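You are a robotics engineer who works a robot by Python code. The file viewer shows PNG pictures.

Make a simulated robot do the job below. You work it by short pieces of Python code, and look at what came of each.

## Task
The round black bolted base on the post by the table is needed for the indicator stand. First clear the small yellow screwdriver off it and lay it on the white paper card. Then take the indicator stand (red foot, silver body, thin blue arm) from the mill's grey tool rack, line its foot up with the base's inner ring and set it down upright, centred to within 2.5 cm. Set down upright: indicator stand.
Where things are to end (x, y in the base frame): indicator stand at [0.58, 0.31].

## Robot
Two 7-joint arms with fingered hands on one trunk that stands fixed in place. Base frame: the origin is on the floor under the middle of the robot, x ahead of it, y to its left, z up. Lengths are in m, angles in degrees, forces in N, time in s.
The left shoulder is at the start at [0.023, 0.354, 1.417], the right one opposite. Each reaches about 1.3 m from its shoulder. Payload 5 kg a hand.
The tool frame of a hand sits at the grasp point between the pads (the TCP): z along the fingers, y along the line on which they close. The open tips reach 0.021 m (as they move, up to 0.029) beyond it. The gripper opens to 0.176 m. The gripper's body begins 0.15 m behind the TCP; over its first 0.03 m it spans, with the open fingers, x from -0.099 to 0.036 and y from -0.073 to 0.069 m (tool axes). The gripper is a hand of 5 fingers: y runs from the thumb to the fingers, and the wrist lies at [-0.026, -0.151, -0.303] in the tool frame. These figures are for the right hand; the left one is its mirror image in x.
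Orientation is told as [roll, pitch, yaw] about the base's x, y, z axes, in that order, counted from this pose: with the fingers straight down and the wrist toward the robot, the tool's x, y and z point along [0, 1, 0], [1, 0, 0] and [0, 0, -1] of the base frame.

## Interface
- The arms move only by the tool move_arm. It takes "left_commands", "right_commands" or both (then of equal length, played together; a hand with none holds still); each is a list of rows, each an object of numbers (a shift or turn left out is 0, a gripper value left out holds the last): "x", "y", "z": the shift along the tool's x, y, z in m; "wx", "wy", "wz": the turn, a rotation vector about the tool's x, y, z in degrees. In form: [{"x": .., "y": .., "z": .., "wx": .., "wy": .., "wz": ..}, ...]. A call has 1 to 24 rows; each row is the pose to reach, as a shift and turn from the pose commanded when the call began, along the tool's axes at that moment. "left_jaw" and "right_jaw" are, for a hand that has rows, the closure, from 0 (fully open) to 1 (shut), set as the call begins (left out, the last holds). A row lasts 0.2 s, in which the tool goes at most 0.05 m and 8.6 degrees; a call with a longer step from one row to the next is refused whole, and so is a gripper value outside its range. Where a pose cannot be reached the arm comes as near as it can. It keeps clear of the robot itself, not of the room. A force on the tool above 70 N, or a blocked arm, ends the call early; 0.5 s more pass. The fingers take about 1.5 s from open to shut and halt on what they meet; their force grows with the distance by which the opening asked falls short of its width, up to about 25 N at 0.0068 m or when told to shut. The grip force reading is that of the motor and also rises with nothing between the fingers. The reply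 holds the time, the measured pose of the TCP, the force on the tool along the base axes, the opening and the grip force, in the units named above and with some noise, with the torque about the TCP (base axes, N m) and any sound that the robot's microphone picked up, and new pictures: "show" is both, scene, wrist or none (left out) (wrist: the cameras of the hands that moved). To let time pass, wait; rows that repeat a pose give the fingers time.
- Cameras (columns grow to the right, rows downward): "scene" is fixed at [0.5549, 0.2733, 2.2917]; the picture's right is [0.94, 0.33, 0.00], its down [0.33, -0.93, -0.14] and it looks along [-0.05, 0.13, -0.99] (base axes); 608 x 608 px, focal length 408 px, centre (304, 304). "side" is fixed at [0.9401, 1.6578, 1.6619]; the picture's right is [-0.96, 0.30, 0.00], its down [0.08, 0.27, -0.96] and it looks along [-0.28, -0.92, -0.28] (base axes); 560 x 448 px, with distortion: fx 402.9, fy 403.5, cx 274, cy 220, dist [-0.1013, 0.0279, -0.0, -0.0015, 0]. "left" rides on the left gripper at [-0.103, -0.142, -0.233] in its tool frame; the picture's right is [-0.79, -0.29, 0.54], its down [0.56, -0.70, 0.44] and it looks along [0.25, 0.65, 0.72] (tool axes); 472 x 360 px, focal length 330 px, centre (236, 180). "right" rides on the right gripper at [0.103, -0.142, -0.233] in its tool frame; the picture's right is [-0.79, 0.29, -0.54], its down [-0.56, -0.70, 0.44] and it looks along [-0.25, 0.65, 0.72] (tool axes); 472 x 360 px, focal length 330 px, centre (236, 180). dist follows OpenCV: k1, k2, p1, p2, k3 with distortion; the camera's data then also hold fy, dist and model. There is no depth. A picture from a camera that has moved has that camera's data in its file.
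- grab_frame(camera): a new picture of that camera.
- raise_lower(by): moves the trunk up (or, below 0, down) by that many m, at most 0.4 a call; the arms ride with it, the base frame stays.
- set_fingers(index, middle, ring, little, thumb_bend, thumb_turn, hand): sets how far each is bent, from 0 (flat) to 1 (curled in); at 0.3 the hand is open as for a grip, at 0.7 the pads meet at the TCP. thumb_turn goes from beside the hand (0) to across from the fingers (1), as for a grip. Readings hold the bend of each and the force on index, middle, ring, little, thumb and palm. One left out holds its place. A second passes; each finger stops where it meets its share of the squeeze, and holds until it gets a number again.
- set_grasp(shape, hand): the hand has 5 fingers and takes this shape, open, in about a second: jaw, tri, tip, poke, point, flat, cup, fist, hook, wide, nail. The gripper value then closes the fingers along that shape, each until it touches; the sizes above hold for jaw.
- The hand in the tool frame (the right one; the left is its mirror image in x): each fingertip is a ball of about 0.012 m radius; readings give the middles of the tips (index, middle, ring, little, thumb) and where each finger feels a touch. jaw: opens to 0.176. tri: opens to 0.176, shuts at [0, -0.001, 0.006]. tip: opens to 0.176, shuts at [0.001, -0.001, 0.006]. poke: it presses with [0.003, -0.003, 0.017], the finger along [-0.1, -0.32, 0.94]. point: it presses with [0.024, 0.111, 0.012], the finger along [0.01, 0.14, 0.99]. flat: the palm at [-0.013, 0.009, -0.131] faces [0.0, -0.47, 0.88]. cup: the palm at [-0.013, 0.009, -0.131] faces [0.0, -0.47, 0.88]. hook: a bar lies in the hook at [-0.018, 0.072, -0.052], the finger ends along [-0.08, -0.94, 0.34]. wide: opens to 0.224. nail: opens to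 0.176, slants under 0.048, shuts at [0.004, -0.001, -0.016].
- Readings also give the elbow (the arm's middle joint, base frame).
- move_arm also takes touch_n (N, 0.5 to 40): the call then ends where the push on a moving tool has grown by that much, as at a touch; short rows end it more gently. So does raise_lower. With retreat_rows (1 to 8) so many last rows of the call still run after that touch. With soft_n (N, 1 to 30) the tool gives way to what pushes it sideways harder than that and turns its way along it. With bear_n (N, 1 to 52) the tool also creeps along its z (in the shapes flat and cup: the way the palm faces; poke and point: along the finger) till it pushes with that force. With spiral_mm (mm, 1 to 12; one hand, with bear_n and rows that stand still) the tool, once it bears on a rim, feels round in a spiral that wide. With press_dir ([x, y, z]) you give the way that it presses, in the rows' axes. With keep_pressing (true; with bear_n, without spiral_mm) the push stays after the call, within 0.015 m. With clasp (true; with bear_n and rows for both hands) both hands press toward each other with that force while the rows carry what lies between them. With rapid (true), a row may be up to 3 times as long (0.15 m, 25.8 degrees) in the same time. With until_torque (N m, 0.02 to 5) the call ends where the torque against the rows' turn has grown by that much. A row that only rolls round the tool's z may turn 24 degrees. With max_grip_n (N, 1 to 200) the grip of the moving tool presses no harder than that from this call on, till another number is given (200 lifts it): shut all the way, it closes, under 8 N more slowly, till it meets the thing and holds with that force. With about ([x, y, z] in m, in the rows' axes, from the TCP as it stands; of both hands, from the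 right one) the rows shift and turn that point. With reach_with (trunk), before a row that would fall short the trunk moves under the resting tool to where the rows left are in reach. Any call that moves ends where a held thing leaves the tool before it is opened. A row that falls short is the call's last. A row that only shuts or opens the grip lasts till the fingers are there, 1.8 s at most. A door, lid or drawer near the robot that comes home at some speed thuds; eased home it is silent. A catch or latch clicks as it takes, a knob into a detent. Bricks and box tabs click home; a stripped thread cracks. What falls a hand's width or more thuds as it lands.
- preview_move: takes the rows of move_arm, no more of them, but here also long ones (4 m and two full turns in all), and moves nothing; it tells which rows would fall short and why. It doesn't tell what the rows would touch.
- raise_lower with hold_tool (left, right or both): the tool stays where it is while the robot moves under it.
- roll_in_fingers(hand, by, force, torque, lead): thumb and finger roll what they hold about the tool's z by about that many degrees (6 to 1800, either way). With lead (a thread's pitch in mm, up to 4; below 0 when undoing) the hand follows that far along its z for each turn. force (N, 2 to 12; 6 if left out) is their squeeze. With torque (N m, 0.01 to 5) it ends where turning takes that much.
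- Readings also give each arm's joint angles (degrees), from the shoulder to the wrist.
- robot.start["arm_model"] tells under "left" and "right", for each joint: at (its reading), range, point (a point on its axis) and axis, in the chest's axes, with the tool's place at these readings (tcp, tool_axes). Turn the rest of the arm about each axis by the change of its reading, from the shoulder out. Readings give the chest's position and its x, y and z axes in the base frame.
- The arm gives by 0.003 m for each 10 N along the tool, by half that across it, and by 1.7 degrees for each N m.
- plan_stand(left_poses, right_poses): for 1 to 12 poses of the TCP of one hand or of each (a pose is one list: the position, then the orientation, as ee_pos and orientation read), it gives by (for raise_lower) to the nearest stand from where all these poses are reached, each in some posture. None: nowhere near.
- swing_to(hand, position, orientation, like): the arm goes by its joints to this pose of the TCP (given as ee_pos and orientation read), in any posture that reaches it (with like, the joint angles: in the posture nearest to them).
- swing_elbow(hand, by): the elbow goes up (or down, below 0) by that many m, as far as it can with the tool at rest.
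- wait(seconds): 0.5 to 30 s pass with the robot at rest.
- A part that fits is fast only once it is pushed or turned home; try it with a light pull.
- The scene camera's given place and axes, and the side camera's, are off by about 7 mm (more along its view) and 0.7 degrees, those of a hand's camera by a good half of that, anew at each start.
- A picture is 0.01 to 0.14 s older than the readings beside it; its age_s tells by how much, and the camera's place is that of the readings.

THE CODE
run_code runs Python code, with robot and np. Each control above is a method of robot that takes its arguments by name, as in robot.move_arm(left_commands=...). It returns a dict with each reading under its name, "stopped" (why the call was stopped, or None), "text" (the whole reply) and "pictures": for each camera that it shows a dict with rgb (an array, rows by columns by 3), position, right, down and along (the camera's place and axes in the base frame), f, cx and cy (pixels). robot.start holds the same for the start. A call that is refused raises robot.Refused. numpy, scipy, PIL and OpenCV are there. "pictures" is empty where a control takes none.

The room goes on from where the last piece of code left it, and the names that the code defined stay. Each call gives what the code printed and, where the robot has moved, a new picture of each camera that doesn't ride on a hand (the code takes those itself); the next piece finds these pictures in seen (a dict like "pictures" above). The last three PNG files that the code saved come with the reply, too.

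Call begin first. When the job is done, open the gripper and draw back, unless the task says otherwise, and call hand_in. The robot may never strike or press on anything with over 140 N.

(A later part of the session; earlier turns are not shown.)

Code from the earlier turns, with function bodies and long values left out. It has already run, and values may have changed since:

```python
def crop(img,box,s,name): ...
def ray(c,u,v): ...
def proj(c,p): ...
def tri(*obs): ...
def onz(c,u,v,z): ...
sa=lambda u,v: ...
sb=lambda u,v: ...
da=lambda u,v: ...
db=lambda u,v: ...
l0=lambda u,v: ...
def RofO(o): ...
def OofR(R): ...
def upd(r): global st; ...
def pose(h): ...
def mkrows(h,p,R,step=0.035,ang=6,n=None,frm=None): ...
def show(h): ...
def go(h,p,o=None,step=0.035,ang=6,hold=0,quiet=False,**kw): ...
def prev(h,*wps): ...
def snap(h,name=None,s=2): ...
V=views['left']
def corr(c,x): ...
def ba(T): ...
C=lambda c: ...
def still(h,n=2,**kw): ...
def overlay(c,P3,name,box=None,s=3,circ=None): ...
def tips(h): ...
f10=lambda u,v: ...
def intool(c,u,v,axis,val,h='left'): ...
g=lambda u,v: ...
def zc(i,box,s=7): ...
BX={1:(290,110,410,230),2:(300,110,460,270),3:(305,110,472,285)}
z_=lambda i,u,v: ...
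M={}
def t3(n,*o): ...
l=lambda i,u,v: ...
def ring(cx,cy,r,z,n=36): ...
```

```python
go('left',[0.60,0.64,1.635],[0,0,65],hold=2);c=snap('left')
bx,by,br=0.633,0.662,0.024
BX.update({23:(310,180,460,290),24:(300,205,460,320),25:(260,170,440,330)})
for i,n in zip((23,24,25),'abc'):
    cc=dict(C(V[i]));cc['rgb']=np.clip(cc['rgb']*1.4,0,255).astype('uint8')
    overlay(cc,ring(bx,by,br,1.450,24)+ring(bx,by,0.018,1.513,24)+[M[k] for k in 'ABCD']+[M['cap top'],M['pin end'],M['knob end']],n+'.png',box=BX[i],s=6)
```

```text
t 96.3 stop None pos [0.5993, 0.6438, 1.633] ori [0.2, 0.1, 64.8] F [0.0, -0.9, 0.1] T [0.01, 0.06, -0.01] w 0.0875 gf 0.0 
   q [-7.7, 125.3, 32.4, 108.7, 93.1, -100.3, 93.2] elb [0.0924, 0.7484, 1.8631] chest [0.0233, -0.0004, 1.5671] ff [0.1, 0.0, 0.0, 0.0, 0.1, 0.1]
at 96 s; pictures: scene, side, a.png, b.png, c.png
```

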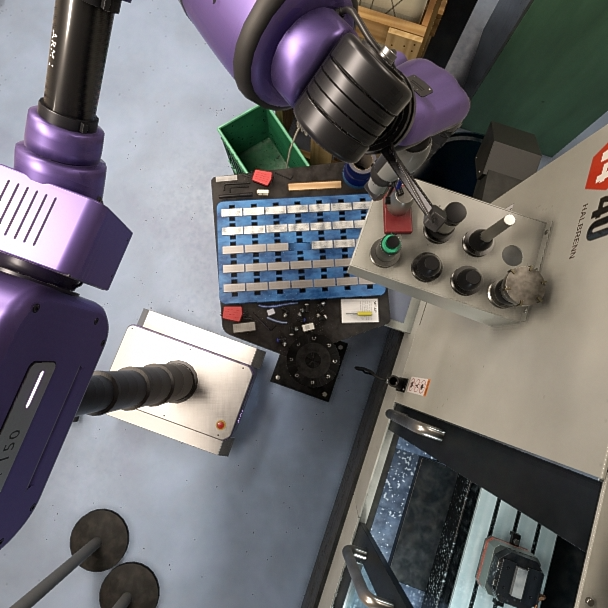

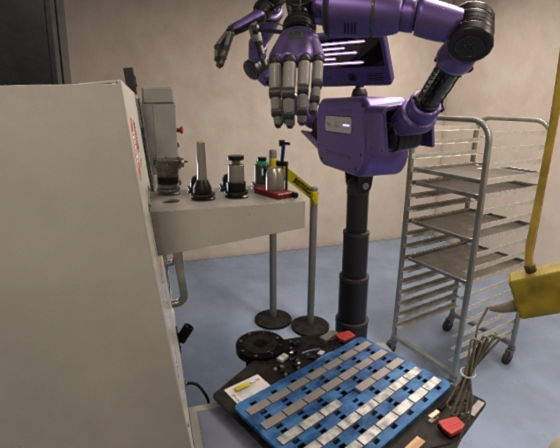

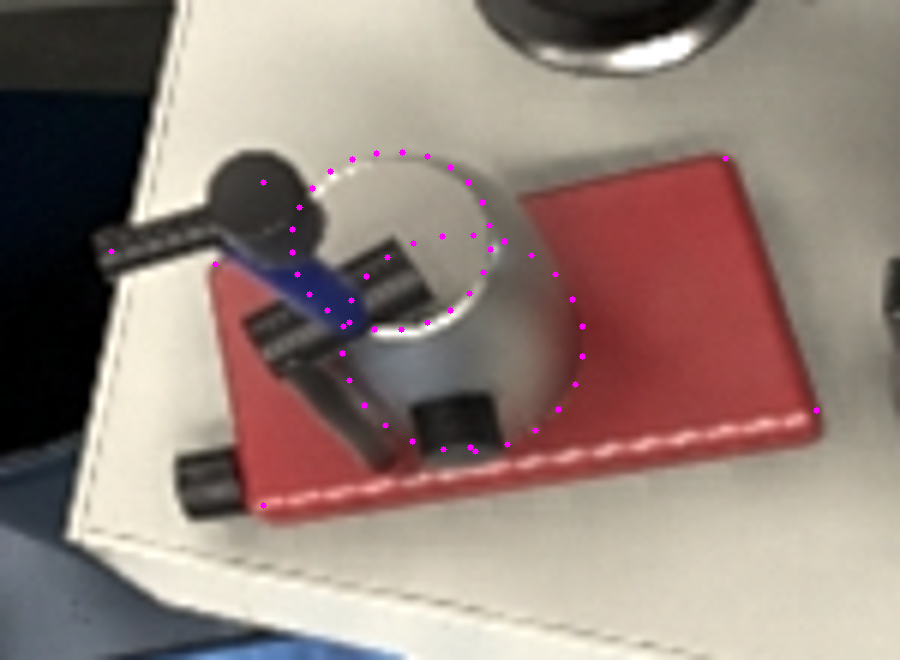

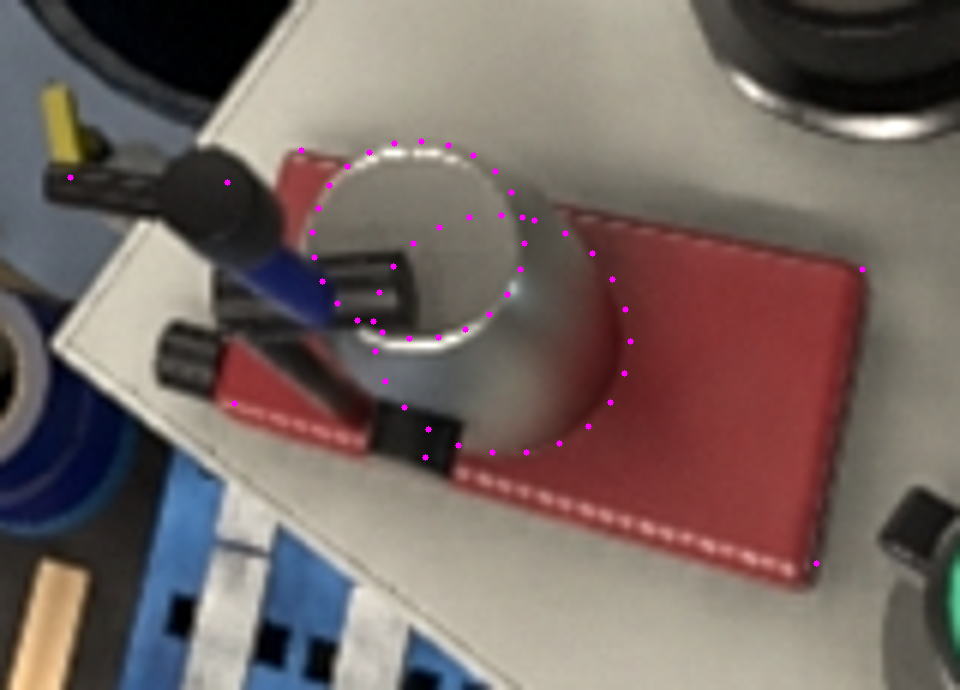

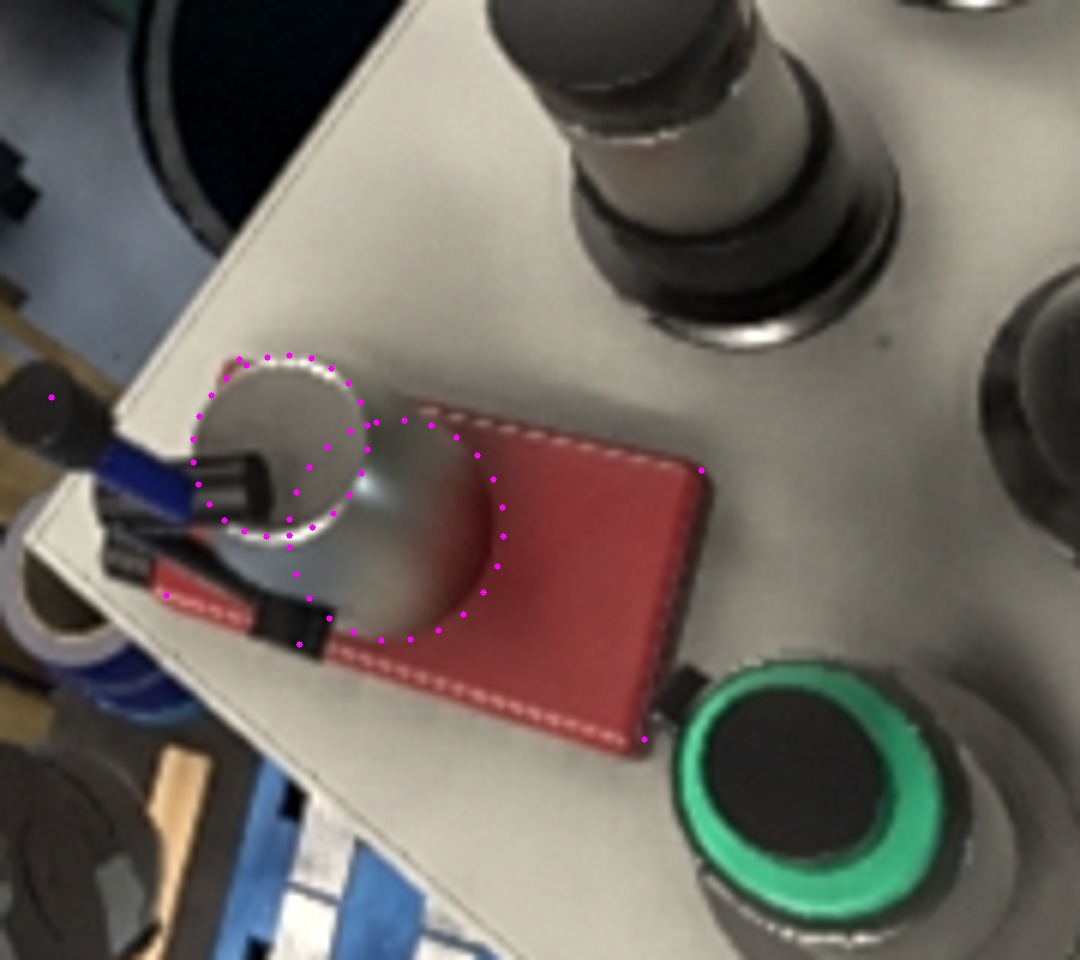

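```python
ax=np.array([0.632,0.6625,0]);YAW=70
Rg=RofO([0,0,YAW]);pg=ax-0.003*Rg[:,0]+[0,0,1.489];print(pg)
r=go('left',pg+[0,0,0.14],[0,0,YAW],left_jaw=0.575,hold=5);print(r['left_fingertips'])
r=go('left',pg+[0,0,0.075],[0,0,YAW],step=0.006,touch_n=4)
c=snap('left');tp=tips('left')
overlay(C(c),ring(0.632,0.6625,0.018,1.513,24)+[M[k] for k in 'ABCD'],'a.png',box=(130,130,430,360),s=4,circ=[(tp[0],0.012),(tp[1],0.012),(tp[4],0.012)])
s=robot.grab_frame(camera='side')['pictures']['side']
crop(s['rgb'],(210,80,340,220),6,'c.png')
```

```text
[0.6348 0.6615 1.489 ]
t 98.8 stop None pos [0.6335, 0.66, 1.6304] ori [-0.1, 0.2, 70.0] F [0.0, -0.6, 0.6] T [0.01, 0.02, 0.03] w 0.0761 gf 0.1 
   q [-12.1, 128.6, 31.8, 103.1, 93.1, -99.0, 95.8] elb [0.1177, 0.7321, 1.8835] chest [0.0232, -0.0005, 1.5671] ff [0.1, 0.0, 0.0, 0.0, 0.0, 0.0]
[[-0.0105, 0.0501, 0.0074], [0.019, 0.0495, 0.0072], [0.048, 0.0509, 0.0016], [0.0752, 0.0547, -0.0215], [0.0004, -0.0522, 0.0053]]
t 101.8 stop None pos [0.6365, 0.6633, 1.5633] ori [-0.1, 0.2, 70.0] F [0.1, -0.1, 0.9] T [0.01, 0.02, -0.03] w 0.0761 gf 0.1 
   q [-13.8, 126.1, 29.1, 108.4, 90.0, -95.7, 100.6] elb [0.1272, 0.7473, 1.859] chest [0.0231, -0.0002, 1.5671] ff [0.1, 0.0, 0.1, 0.0, 0.0, 0.0]
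at 102 s; pictures: scene, side, a.png, c.png
```

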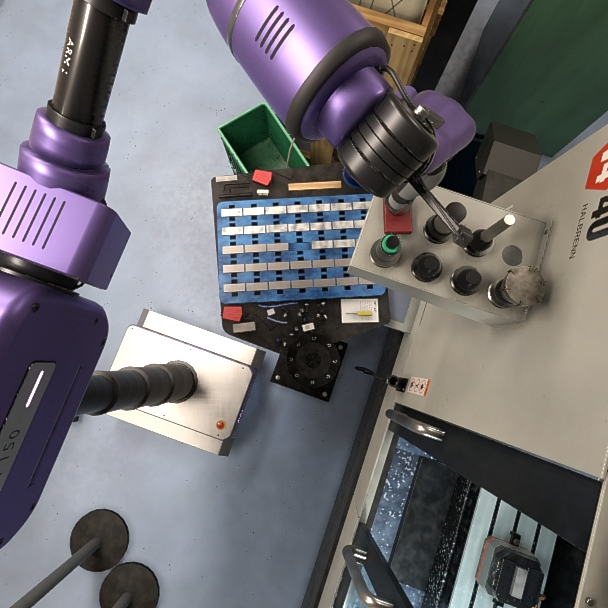

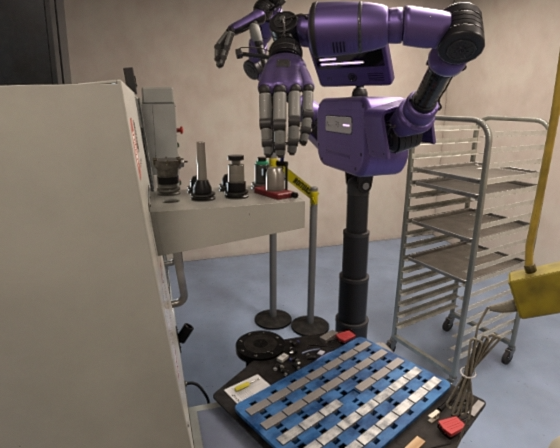

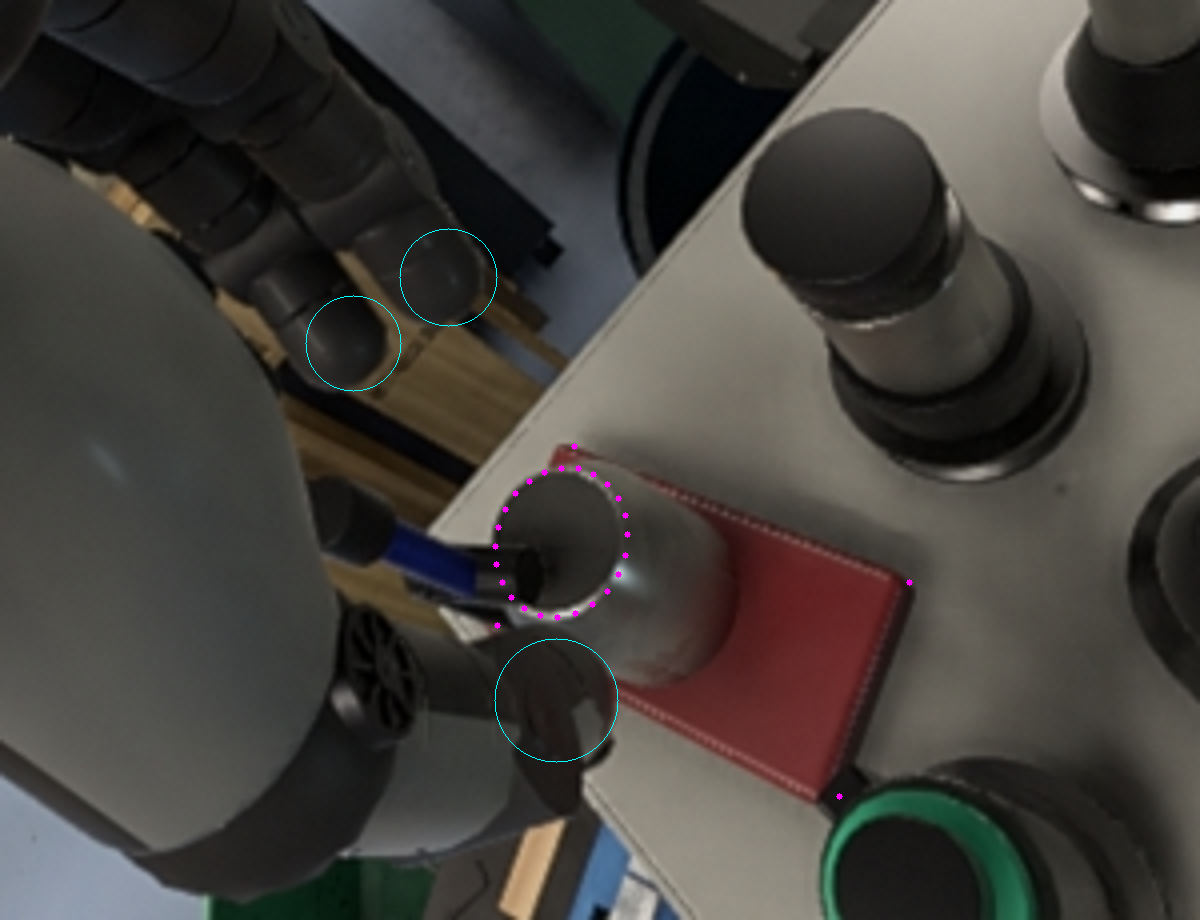

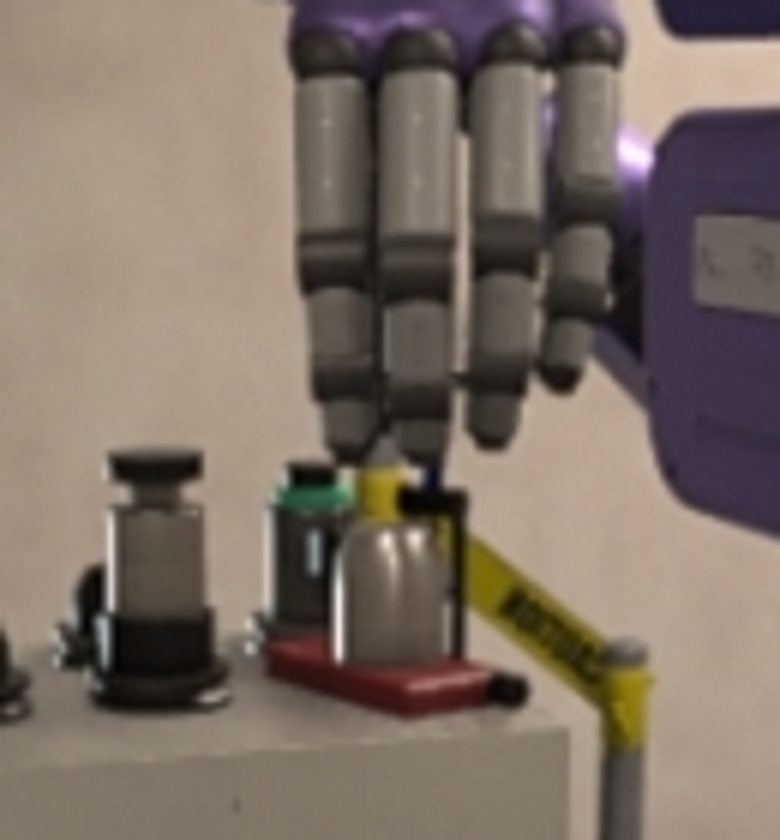

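```python
def avg(h='left',n=5):
    rs=[robot.wait(seconds=0.5) for _ in range(n)]
    r=dict(rs[-1])
    for k in ('_ee_pos','_orientation','_contact_force','_wrist_torque'):
        r[h+k]=np.mean([x[h+k] for x in rs],0).round(4).tolist()
    upd(r);show(h);return r
avg()
r=go('left',pg+[0,0,0.03],[0,0,YAW],step=0.005,touch_n=3)
c=snap('left');tp=tips('left')
overlay(C(c),ring(0.632,0.6625,0.018,1.513,24)+[M[k] for k in 'ABCD'],'a.png',box=(130,130,430,360),s=4,circ=[(tp[0],0.012),(tp[1],0.012),(tp[4],0.012)])
```

```text
t 104.3 stop None pos [0.6366, 0.6631, 1.5633] ori [-0.1, 0.2, 70.0] F [0.1, -0.06, 0.02] T [0.01, 0.012, 0.016] w 0.0761 gf 0.1 
   q [-13.8, 126.1, 29.1, 108.4, 90.0, -95.7, 100.6] elb [0.1268, 0.7479, 1.8597] chest [0.023, -0.0002, 1.5671] ff [0.1, 0.2, 0.0, 0.1, 0.1, 0.0]
t 106.7 stop None pos [0.6353, 0.6602, 1.5195] ori [0.3, -0.3, 70.2] F [0.4, 0.2, -0.2] T [0.01, 0.02, 0.01] w 0.0761 gf 0.0 
   q [-15.6, 124.8, 27.8, 111.6, 87.5, -94.1, 103.9] elb [0.1297, 0.7518, 1.8454] chest [0.0227, 0.0011, 1.5674] ff [0.0, 0.1, 0.0, 0.0, 0.0, 0.0]
at 107 s; pictures: scene, side, a.png
```

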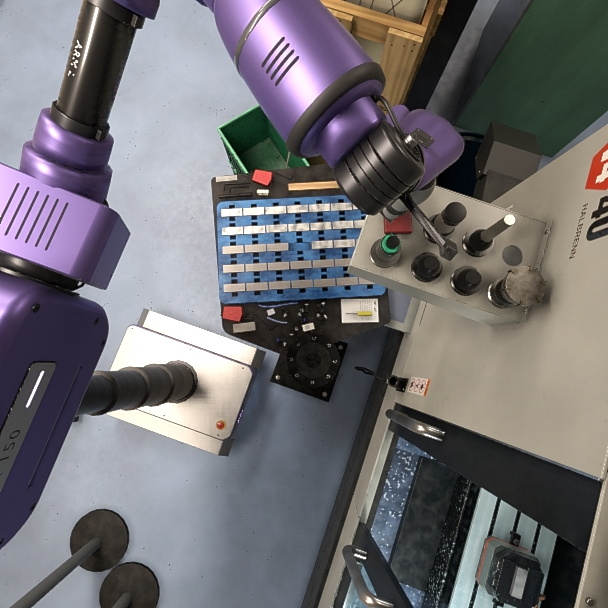

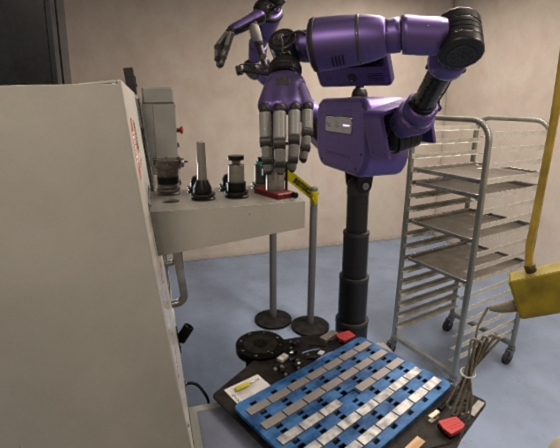

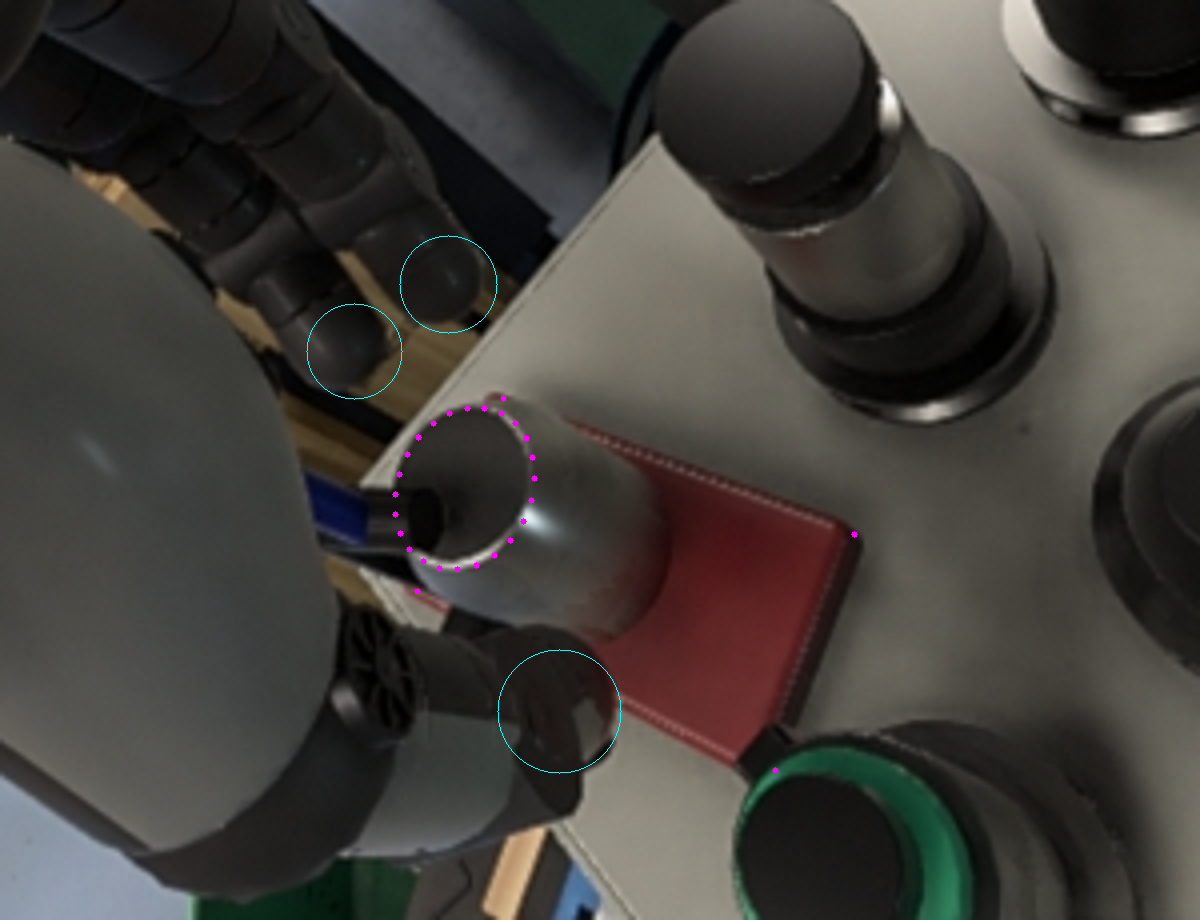

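```python
r=go('left',pg+[0,0,-0.001],[0,0,YAW],step=0.004,touch_n=3)
c=snap('left');tp=tips('left');print(tp)
overlay(C(c),ring(0.632,0.6625,0.018,1.513,24)+[M[k] for k in 'ABCD'],'a.png',box=(130,130,430,360),s=4,circ=[(tp[0],0.012),(tp[1],0.012),(tp[4],0.012)])
s=robot.grab_frame(camera='side')['pictures']['side']
crop(s['rgb'],(210,80,340,220),6,'c.png')
```

```text
t 108.7 stop None pos [0.6336, 0.6605, 1.4886] ori [-0.1, 0.0, 70.0] F [-0.4, 0.3, -0.3] T [-0.05, 0.01, -0.01] w 0.0761 gf 0.0 
   q [-16.6, 123.5, 26.6, 113.5, 85.8, -92.5, 105.9] elb [0.1352, 0.7624, 1.8327] chest [0.0228, 0.0011, 1.5674] ff [0.0, 0.1, 0.0, 0.0, 0.0, 0.0]
[[0.6606 0.704  1.4812]
 [0.6327 0.7135 1.4814]
 [0.6059 0.7247 1.4869]
 [0.5816 0.7376 1.51  ]
 [0.6154 0.6116 1.4833]]
at 109 s; pictures: scene, side, a.png, c.png
```

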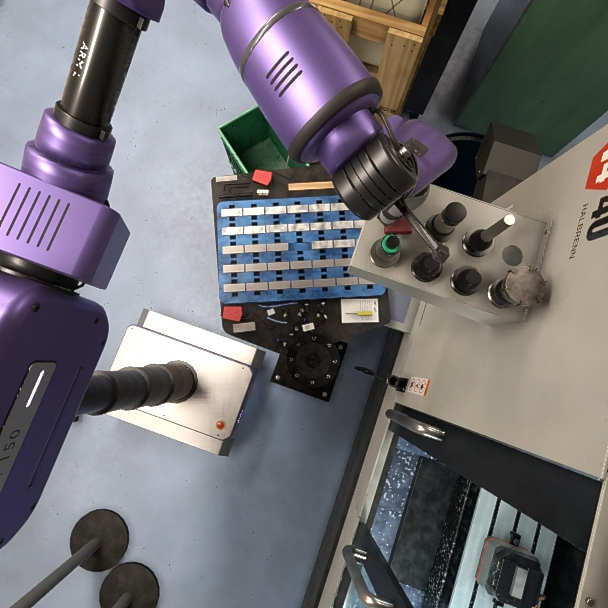

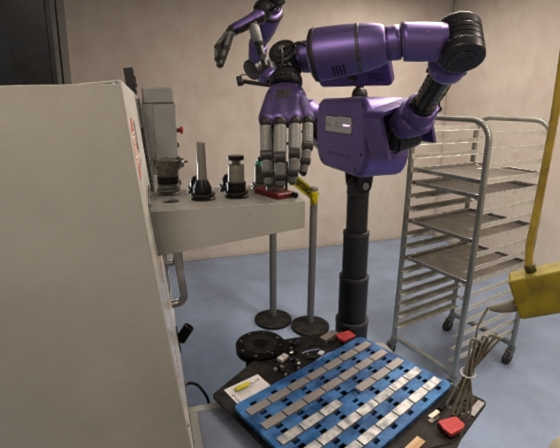

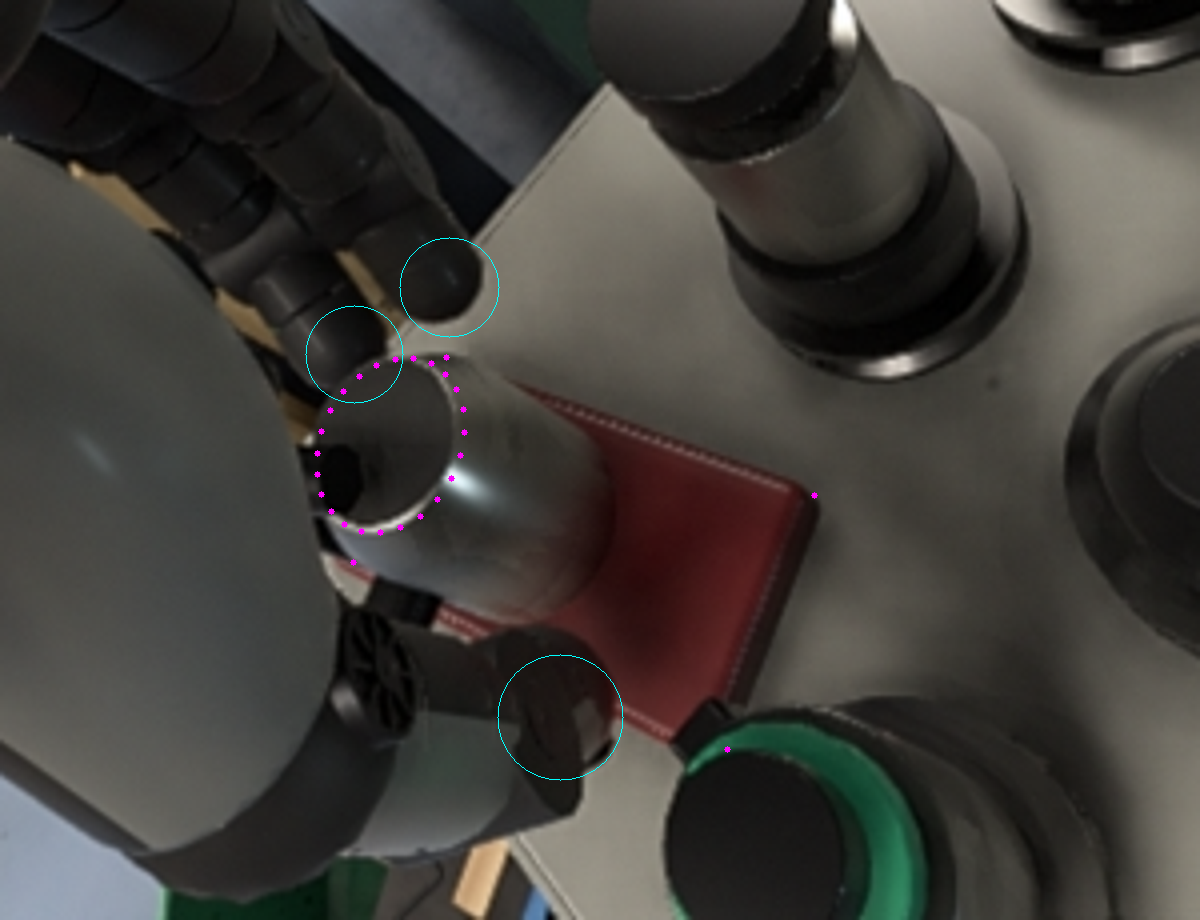

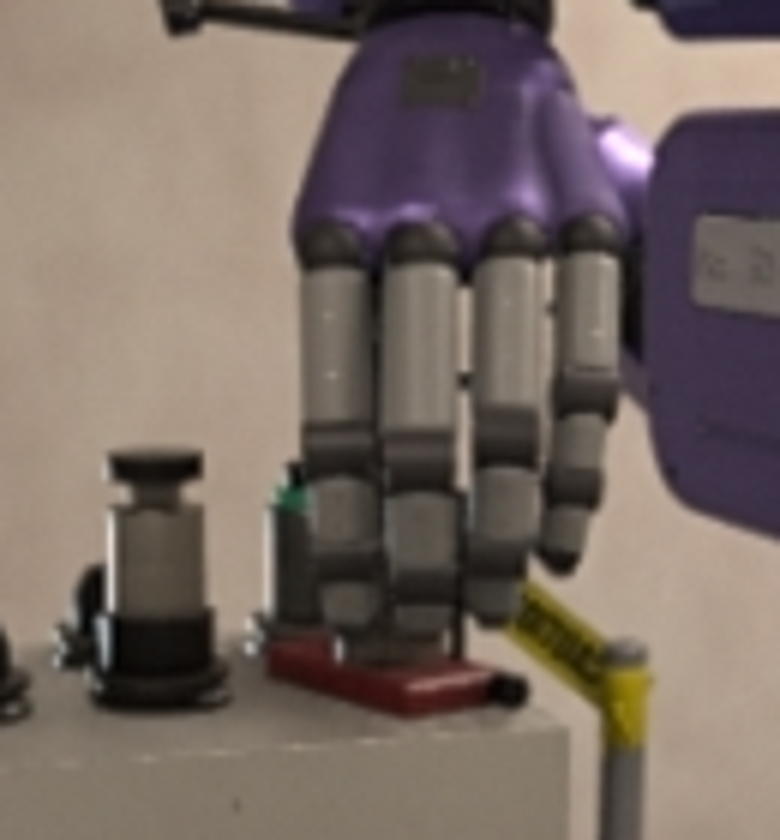

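```python
def lines(r,*keys):
    print([l for l in r['text'].splitlines() if any(k in l for k in keys) and not l.startswith('right')])
r=still('left',10,left_jaw=0.83,max_grip_n=5);lines(r,'touch','mean','fingertips','sound')
r=still('left',6,left_jaw=0.83,max_grip_n=200);lines(r,'touch','mean','fingertips','sound')
c=snap('left');tp=tips('left')
overlay(C(c),ring(0.632,0.6625,0.018,1.513,24)+[M[k] for k in 'ABCD'],'a.png',box=(130,130,430,360),s=4)
s=robot.grab_frame(camera='side')['pictures']['side']
crop(s['rgb'],(210,80,340,220),6,'c.png')
```

```text
t 111.5 stop None pos [0.6339, 0.6604, 1.4883] ori [-0.1, 0.0, 70.0] F [1.4, 0.4, 0.5] T [-0.01, -0.02, -0.03] w 0.0407 gf 5.2 
   q [-16.6, 123.5, 26.6, 113.5, 85.7, -92.4, 106.0] elb [0.1352, 0.7624, 1.8327] chest [0.0228, 0.0011, 1.5674] ff [3.3, 1.8, 0.0, 0.0, 4.4, 0.1]
['left_mean force: [0.15, -0.04, -0.08]', 'left_fingertips: [[-0.0106, 0.0306, 0.007], [0.0183, 0.0299, 0.0076], [0.0477, 0.0253, 0.0013], [0.0743, 0.0296, -0.0211], [-0.0004, -0.0359, 0.0047]]', 'left_touch: [[-0.0059, 0.0224, 0.0072], [0.014, 0.021, 0.0069], -, -, [0.0011, -0.0238, 0.0051]]']
t 112.7 stop None pos [0.6338, 0.6601, 1.4885] ori [-0.1, -0.1, 70.0] F [0.5, -1.5, -0.6] T [0.04, -0.04, -0.01] w 0.0372 gf 17.9 
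   q [-16.7, 123.6, 26.5, 113.5, 85.6, -92.4, 106.1] elb [0.1352, 0.7624, 1.8327] chest [0.0227, 0.0009, 1.5674] ff [10.2, 6.7, 0.0, 0.0, 16.6, 0.0]
['left_mean force: [0.24, -1.1, 0.11]', 'left_fingertips: [[-0.0106, 0.0306, 0.007], [0.0183, 0.0299, 0.0076], [0.0478, 0.0237, 0.0015], [0.074, 0.0265, -0.0216], [-0.0002, -0.035, 0.0058]]', 'left_touch: [[-0.0075, 0.0223, 0.0063], [0.0144, 0.0212, 0.0072], -, -, [0.0014, -0.0243, 0.0047]]']
at 113 s; pictures: scene, side, a.png, c.png
```

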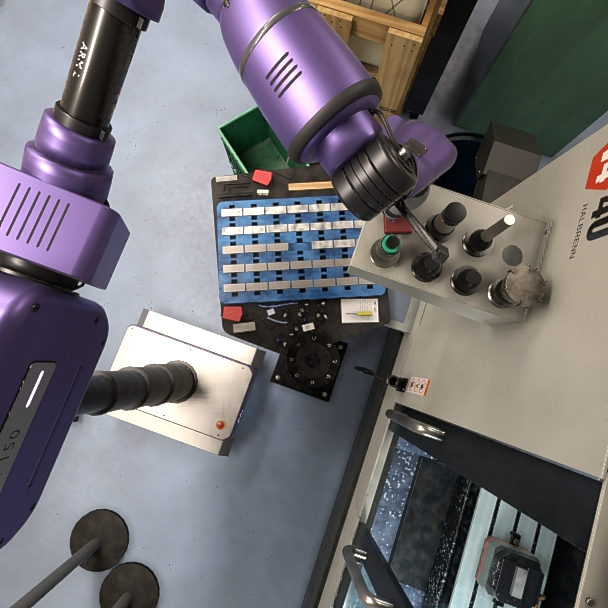

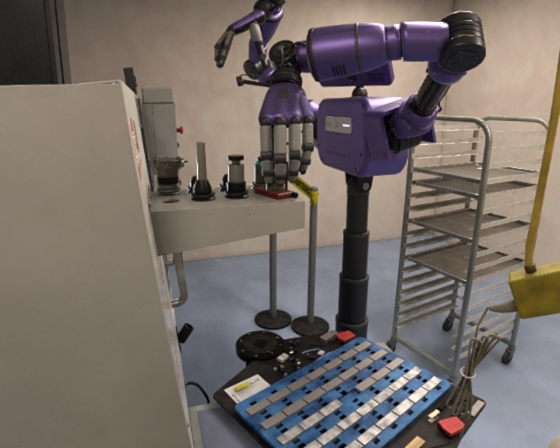

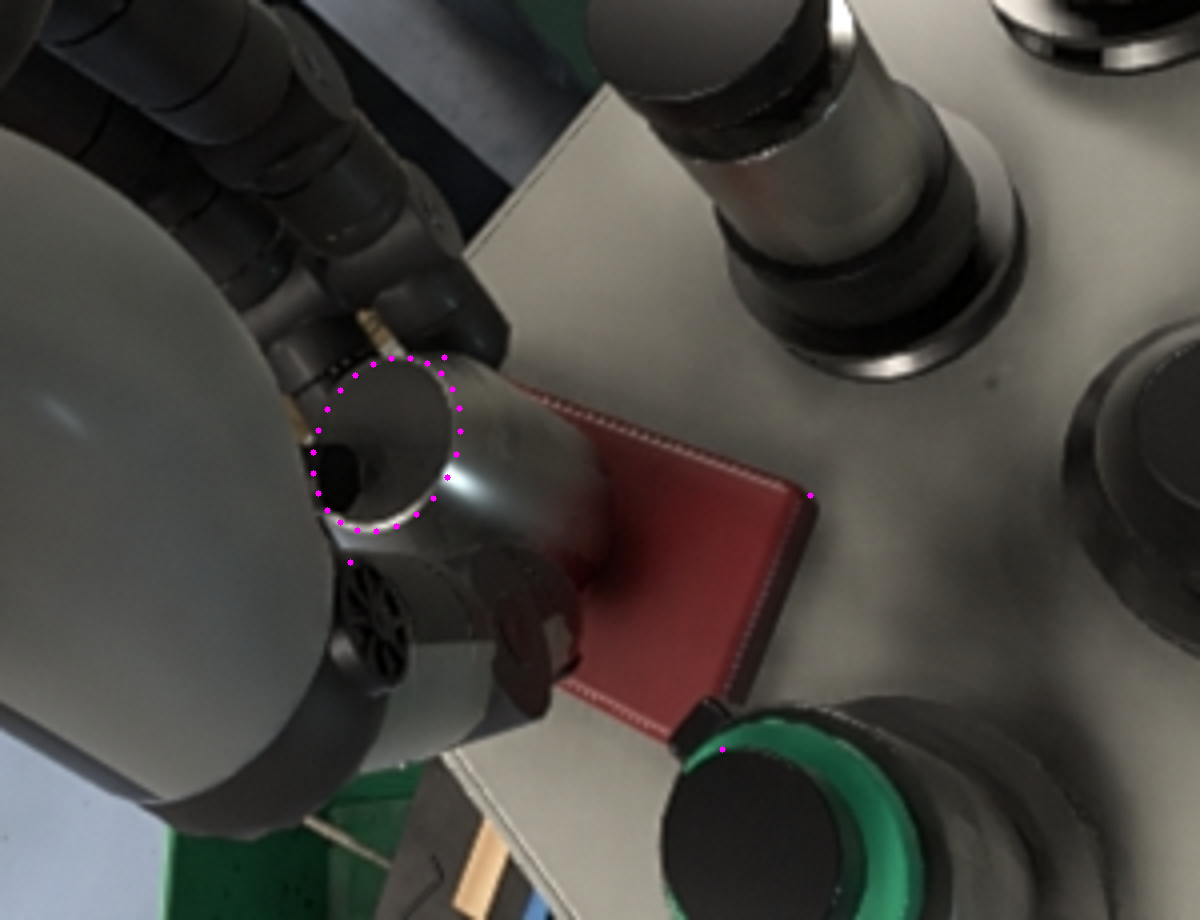

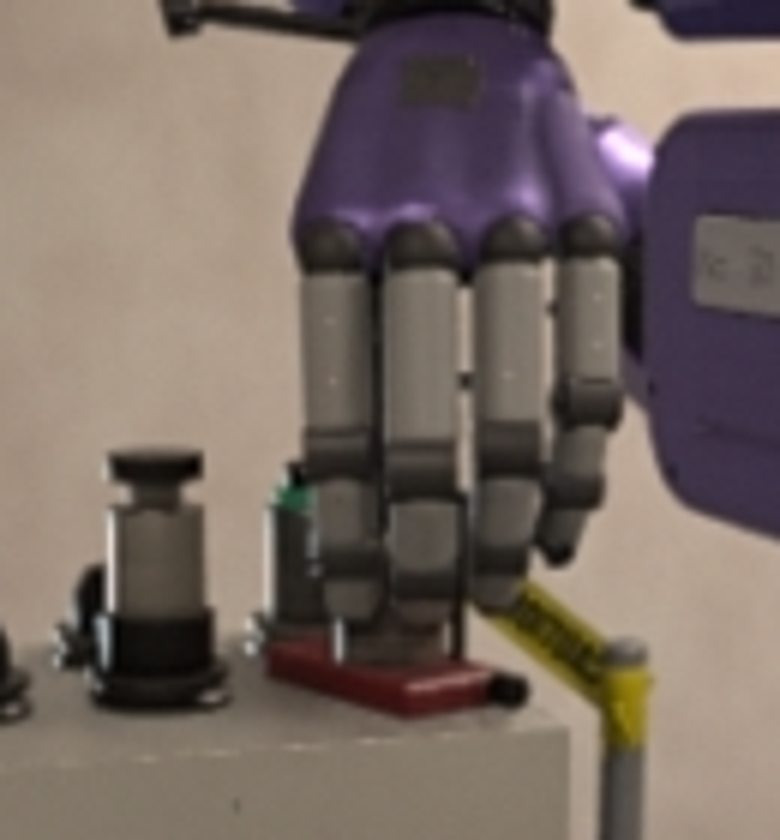

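```python
r=still('left',5,left_jaw=0.86);lines(r,'touch','mean','fingertips')
pG,RG=pose('left')
r=upd(robot.move_arm(left_commands=[{'z':-0.003*(i+1)} for i in range(5)]+[{'z':-0.015}]*5));show('left');lines(r,'touch','mean','fingertips','sound')
c=snap('left');crop(c['rgb'],(130,130,430,360),4,'a.png')
s=robot.grab_frame(camera='side')['pictures']['side']
crop(s['rgb'],(210,80,340,220),6,'c.png')
```

```text
t 113.9 stop None pos [0.6338, 0.6601, 1.4885] ori [-0.1, -0.1, 70.0] F [0.6, -1.4, 1.5] T [0.09, -0.03, 0.02] w 0.0372 gf 17.2 
   q [-16.7, 123.6, 26.5, 113.5, 85.6, -92.4, 106.1] elb [0.1352, 0.7624, 1.8327] chest [0.0227, 0.0009, 1.5674] ff [10.2, 6.7, 0.1, 0.0, 16.7, 0.0]
['left_mean force: [0.09, -1.24, 0.05]', 'left_fingertips: [[-0.0106, 0.0306, 0.007], [0.0183, 0.0299, 0.0076], [0.0478, 0.0237, 0.0015], [0.074, 0.0265, -0.0216], [-0.0002, -0.035, 0.0058]]', 'left_touch: [[-0.0066, 0.0227, 0.0069], [0.0137, 0.0219, 0.0072], -, -, [0.0001, -0.0243, 0.0052]]']
t 116.0 stop None pos [0.6347, 0.6595, 1.5029] ori [-0.1, 0.0, 70.0] F [-1.0, -0.2, -8.7] T [0.0, -0.03, 0.0] w 0.0352 gf 25.0 
   q [-15.9, 124.0, 27.0, 112.7, 86.7, -93.1, 105.1] elb [0.1322, 0.7559, 1.8397] chest [0.0232, 0.0016, 1.5674] ff [13.8, 8.2, 0.1, 0.0, 21.0, 0.0]
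['left_mean force: [0.08, 0.13, -8.62]', 'left_fingertips: [[-0.0103, 0.0312, 0.0085], [0.0194, 0.0302, 0.008], [0.0478, 0.0237, 0.0015], [0.074, 0.0265, -0.0216], [0.0003, -0.0344, 0.0053]]', 'left_touch: [[-0.0072, 0.023, 0.0076], [0.0141, 0.0222, 0.0074], -, -, [0.0011, -0.0227, 0.0047]]']
at 116 s; pictures: scene, side, a.png, c.png
```

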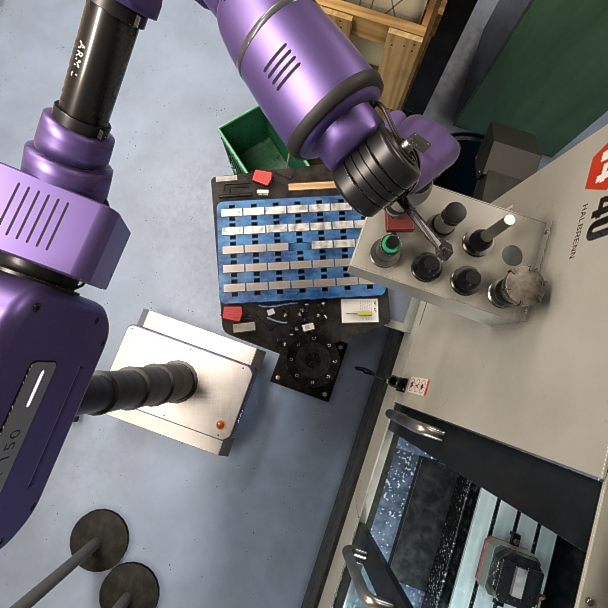

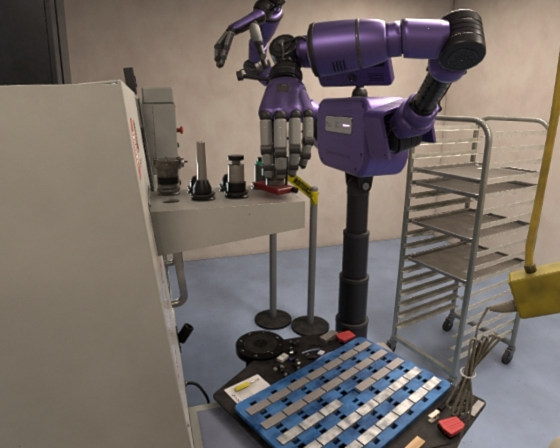

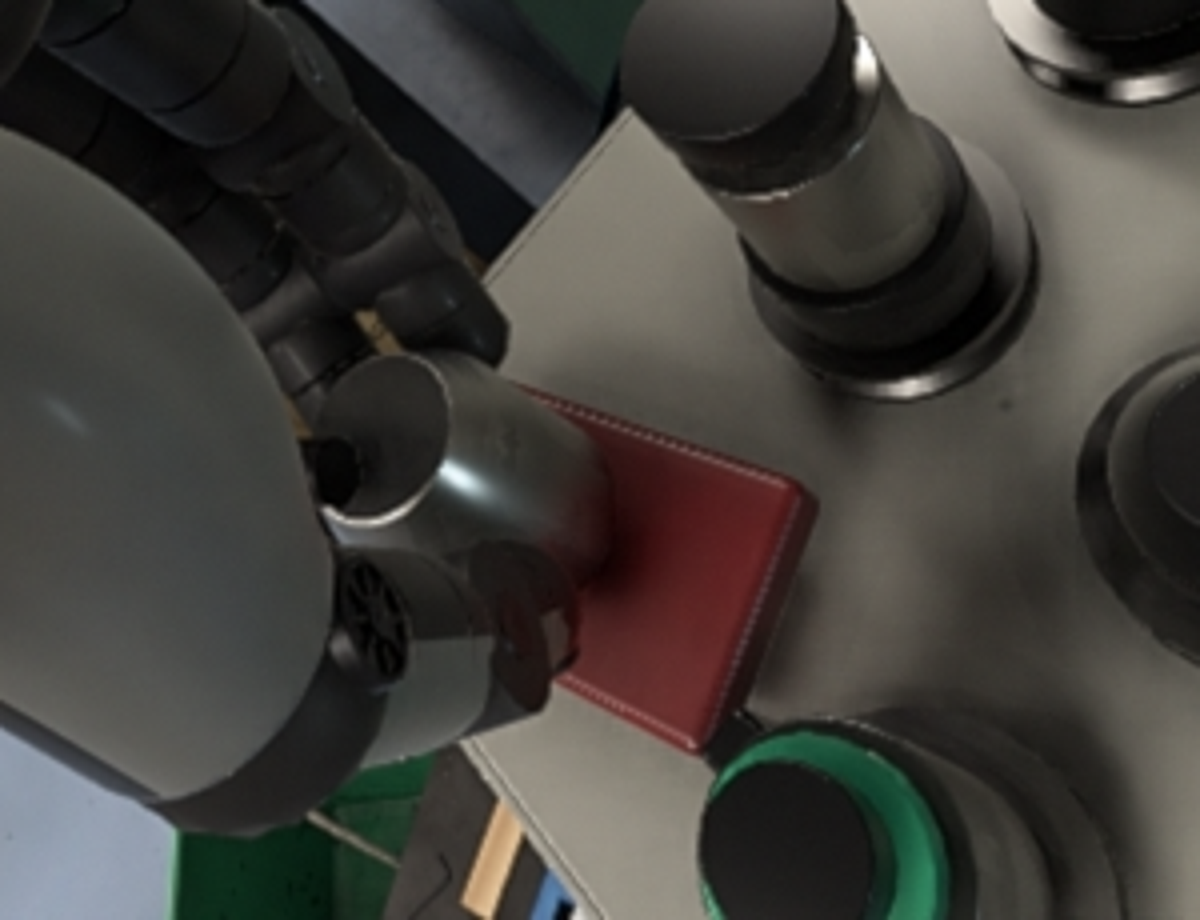

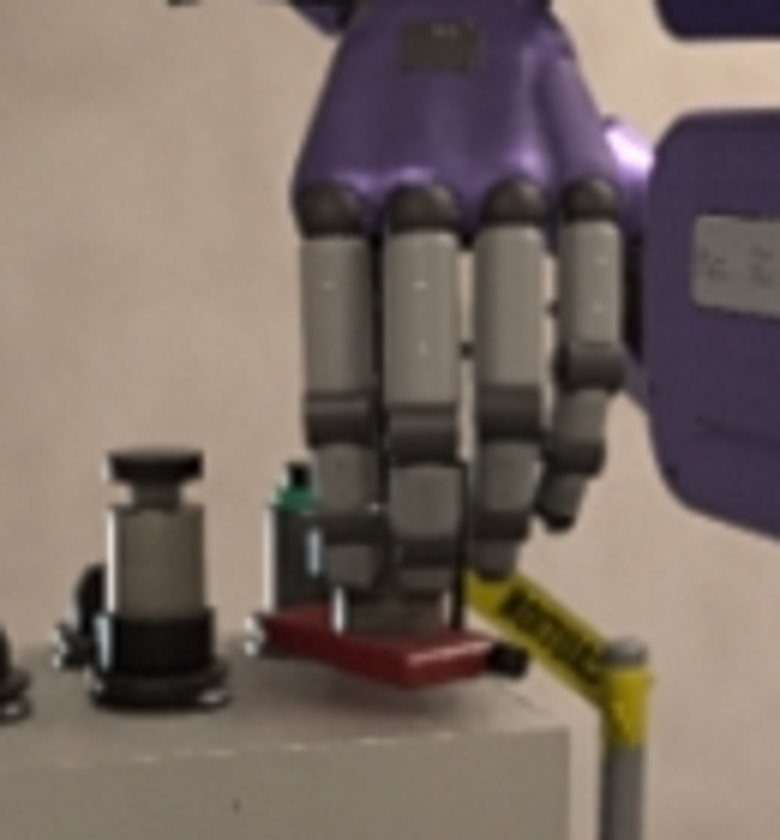

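```python
r=go('left',[0.628,0.668,1.55],[0,0,70],step=0.008)
r=go('left',[0.622,0.668,1.615],[0,0,70],step=0.012,hold=2);lines(r,'touch','mean')
prev('left',([0.52,0.52,1.615],[0,0,60]),([0.55,0.33,1.60],[0,0,48]),([0.56,0.31,1.4],[0,0,48]),([0.57,0.305,1.2],[0,0,48]),([0.58,0.305,1.0],[0,0,48]),([0.58,0.305,0.80],[0,0,48]))
c=snap('left');crop(c['rgb'],(130,130,430,360),4,'a.png')
```

```text
t 117.9 stop None pos [0.627, 0.6697, 1.549] ori [-0.2, 0.0, 70.0] F [-0.6, -0.6, -8.2] T [0.0, -0.05, 0.02] w 0.0352 gf 25.3 
   q [-13.2, 123.8, 28.7, 110.2, 88.3, -96.3, 101.0] elb [0.118, 0.759, 1.8439] chest [0.0229, 0.0016, 1.5677] ff [13.7, 8.4, 0.0, 0.0, 20.8, 0.0]
t 119.7 stop None pos [0.622, 0.6678, 1.617] ori [-0.1, 0.0, 70.0] F [0.5, 0.5, -10.0] T [0.0, -0.01, -0.02] w 0.0352 gf 24.2 
   q [-10.5, 126.7, 30.5, 105.5, 92.0, -99.2, 96.4] elb [0.1068, 0.7439, 1.8678] chest [0.0232, 0.0016, 1.5677] ff [13.8, 9.4, 0.1, 0.1, 21.0, 0.0]
['left_mean force: [-0.12, 0.16, -7.99]', 'left_touch: [[-0.0073, 0.0228, 0.0071], [0.0143, 0.022, 0.007], -, -, [0.0014, -0.023, 0.0054]]']
left hand would fall short: row 5, 6 (row 5: joint 1, 2 at its end (1 is at the shoulder); short by 0.167 m and 0.0 degrees; another posture of the arm reaches the last pose; with reach_with the robot looks for a place from which the rows are in reach)
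left fingertips at the last pose, as now bent (base frame): [[0.607, 0.322, 0.792], [0.585, 0.341, 0.791], [0.56, 0.356, 0.798], [0.542, 0.375, 0.82], [0.556, 0.28, 0.794]]
at 120 s; pictures: scene, side, a.png
```

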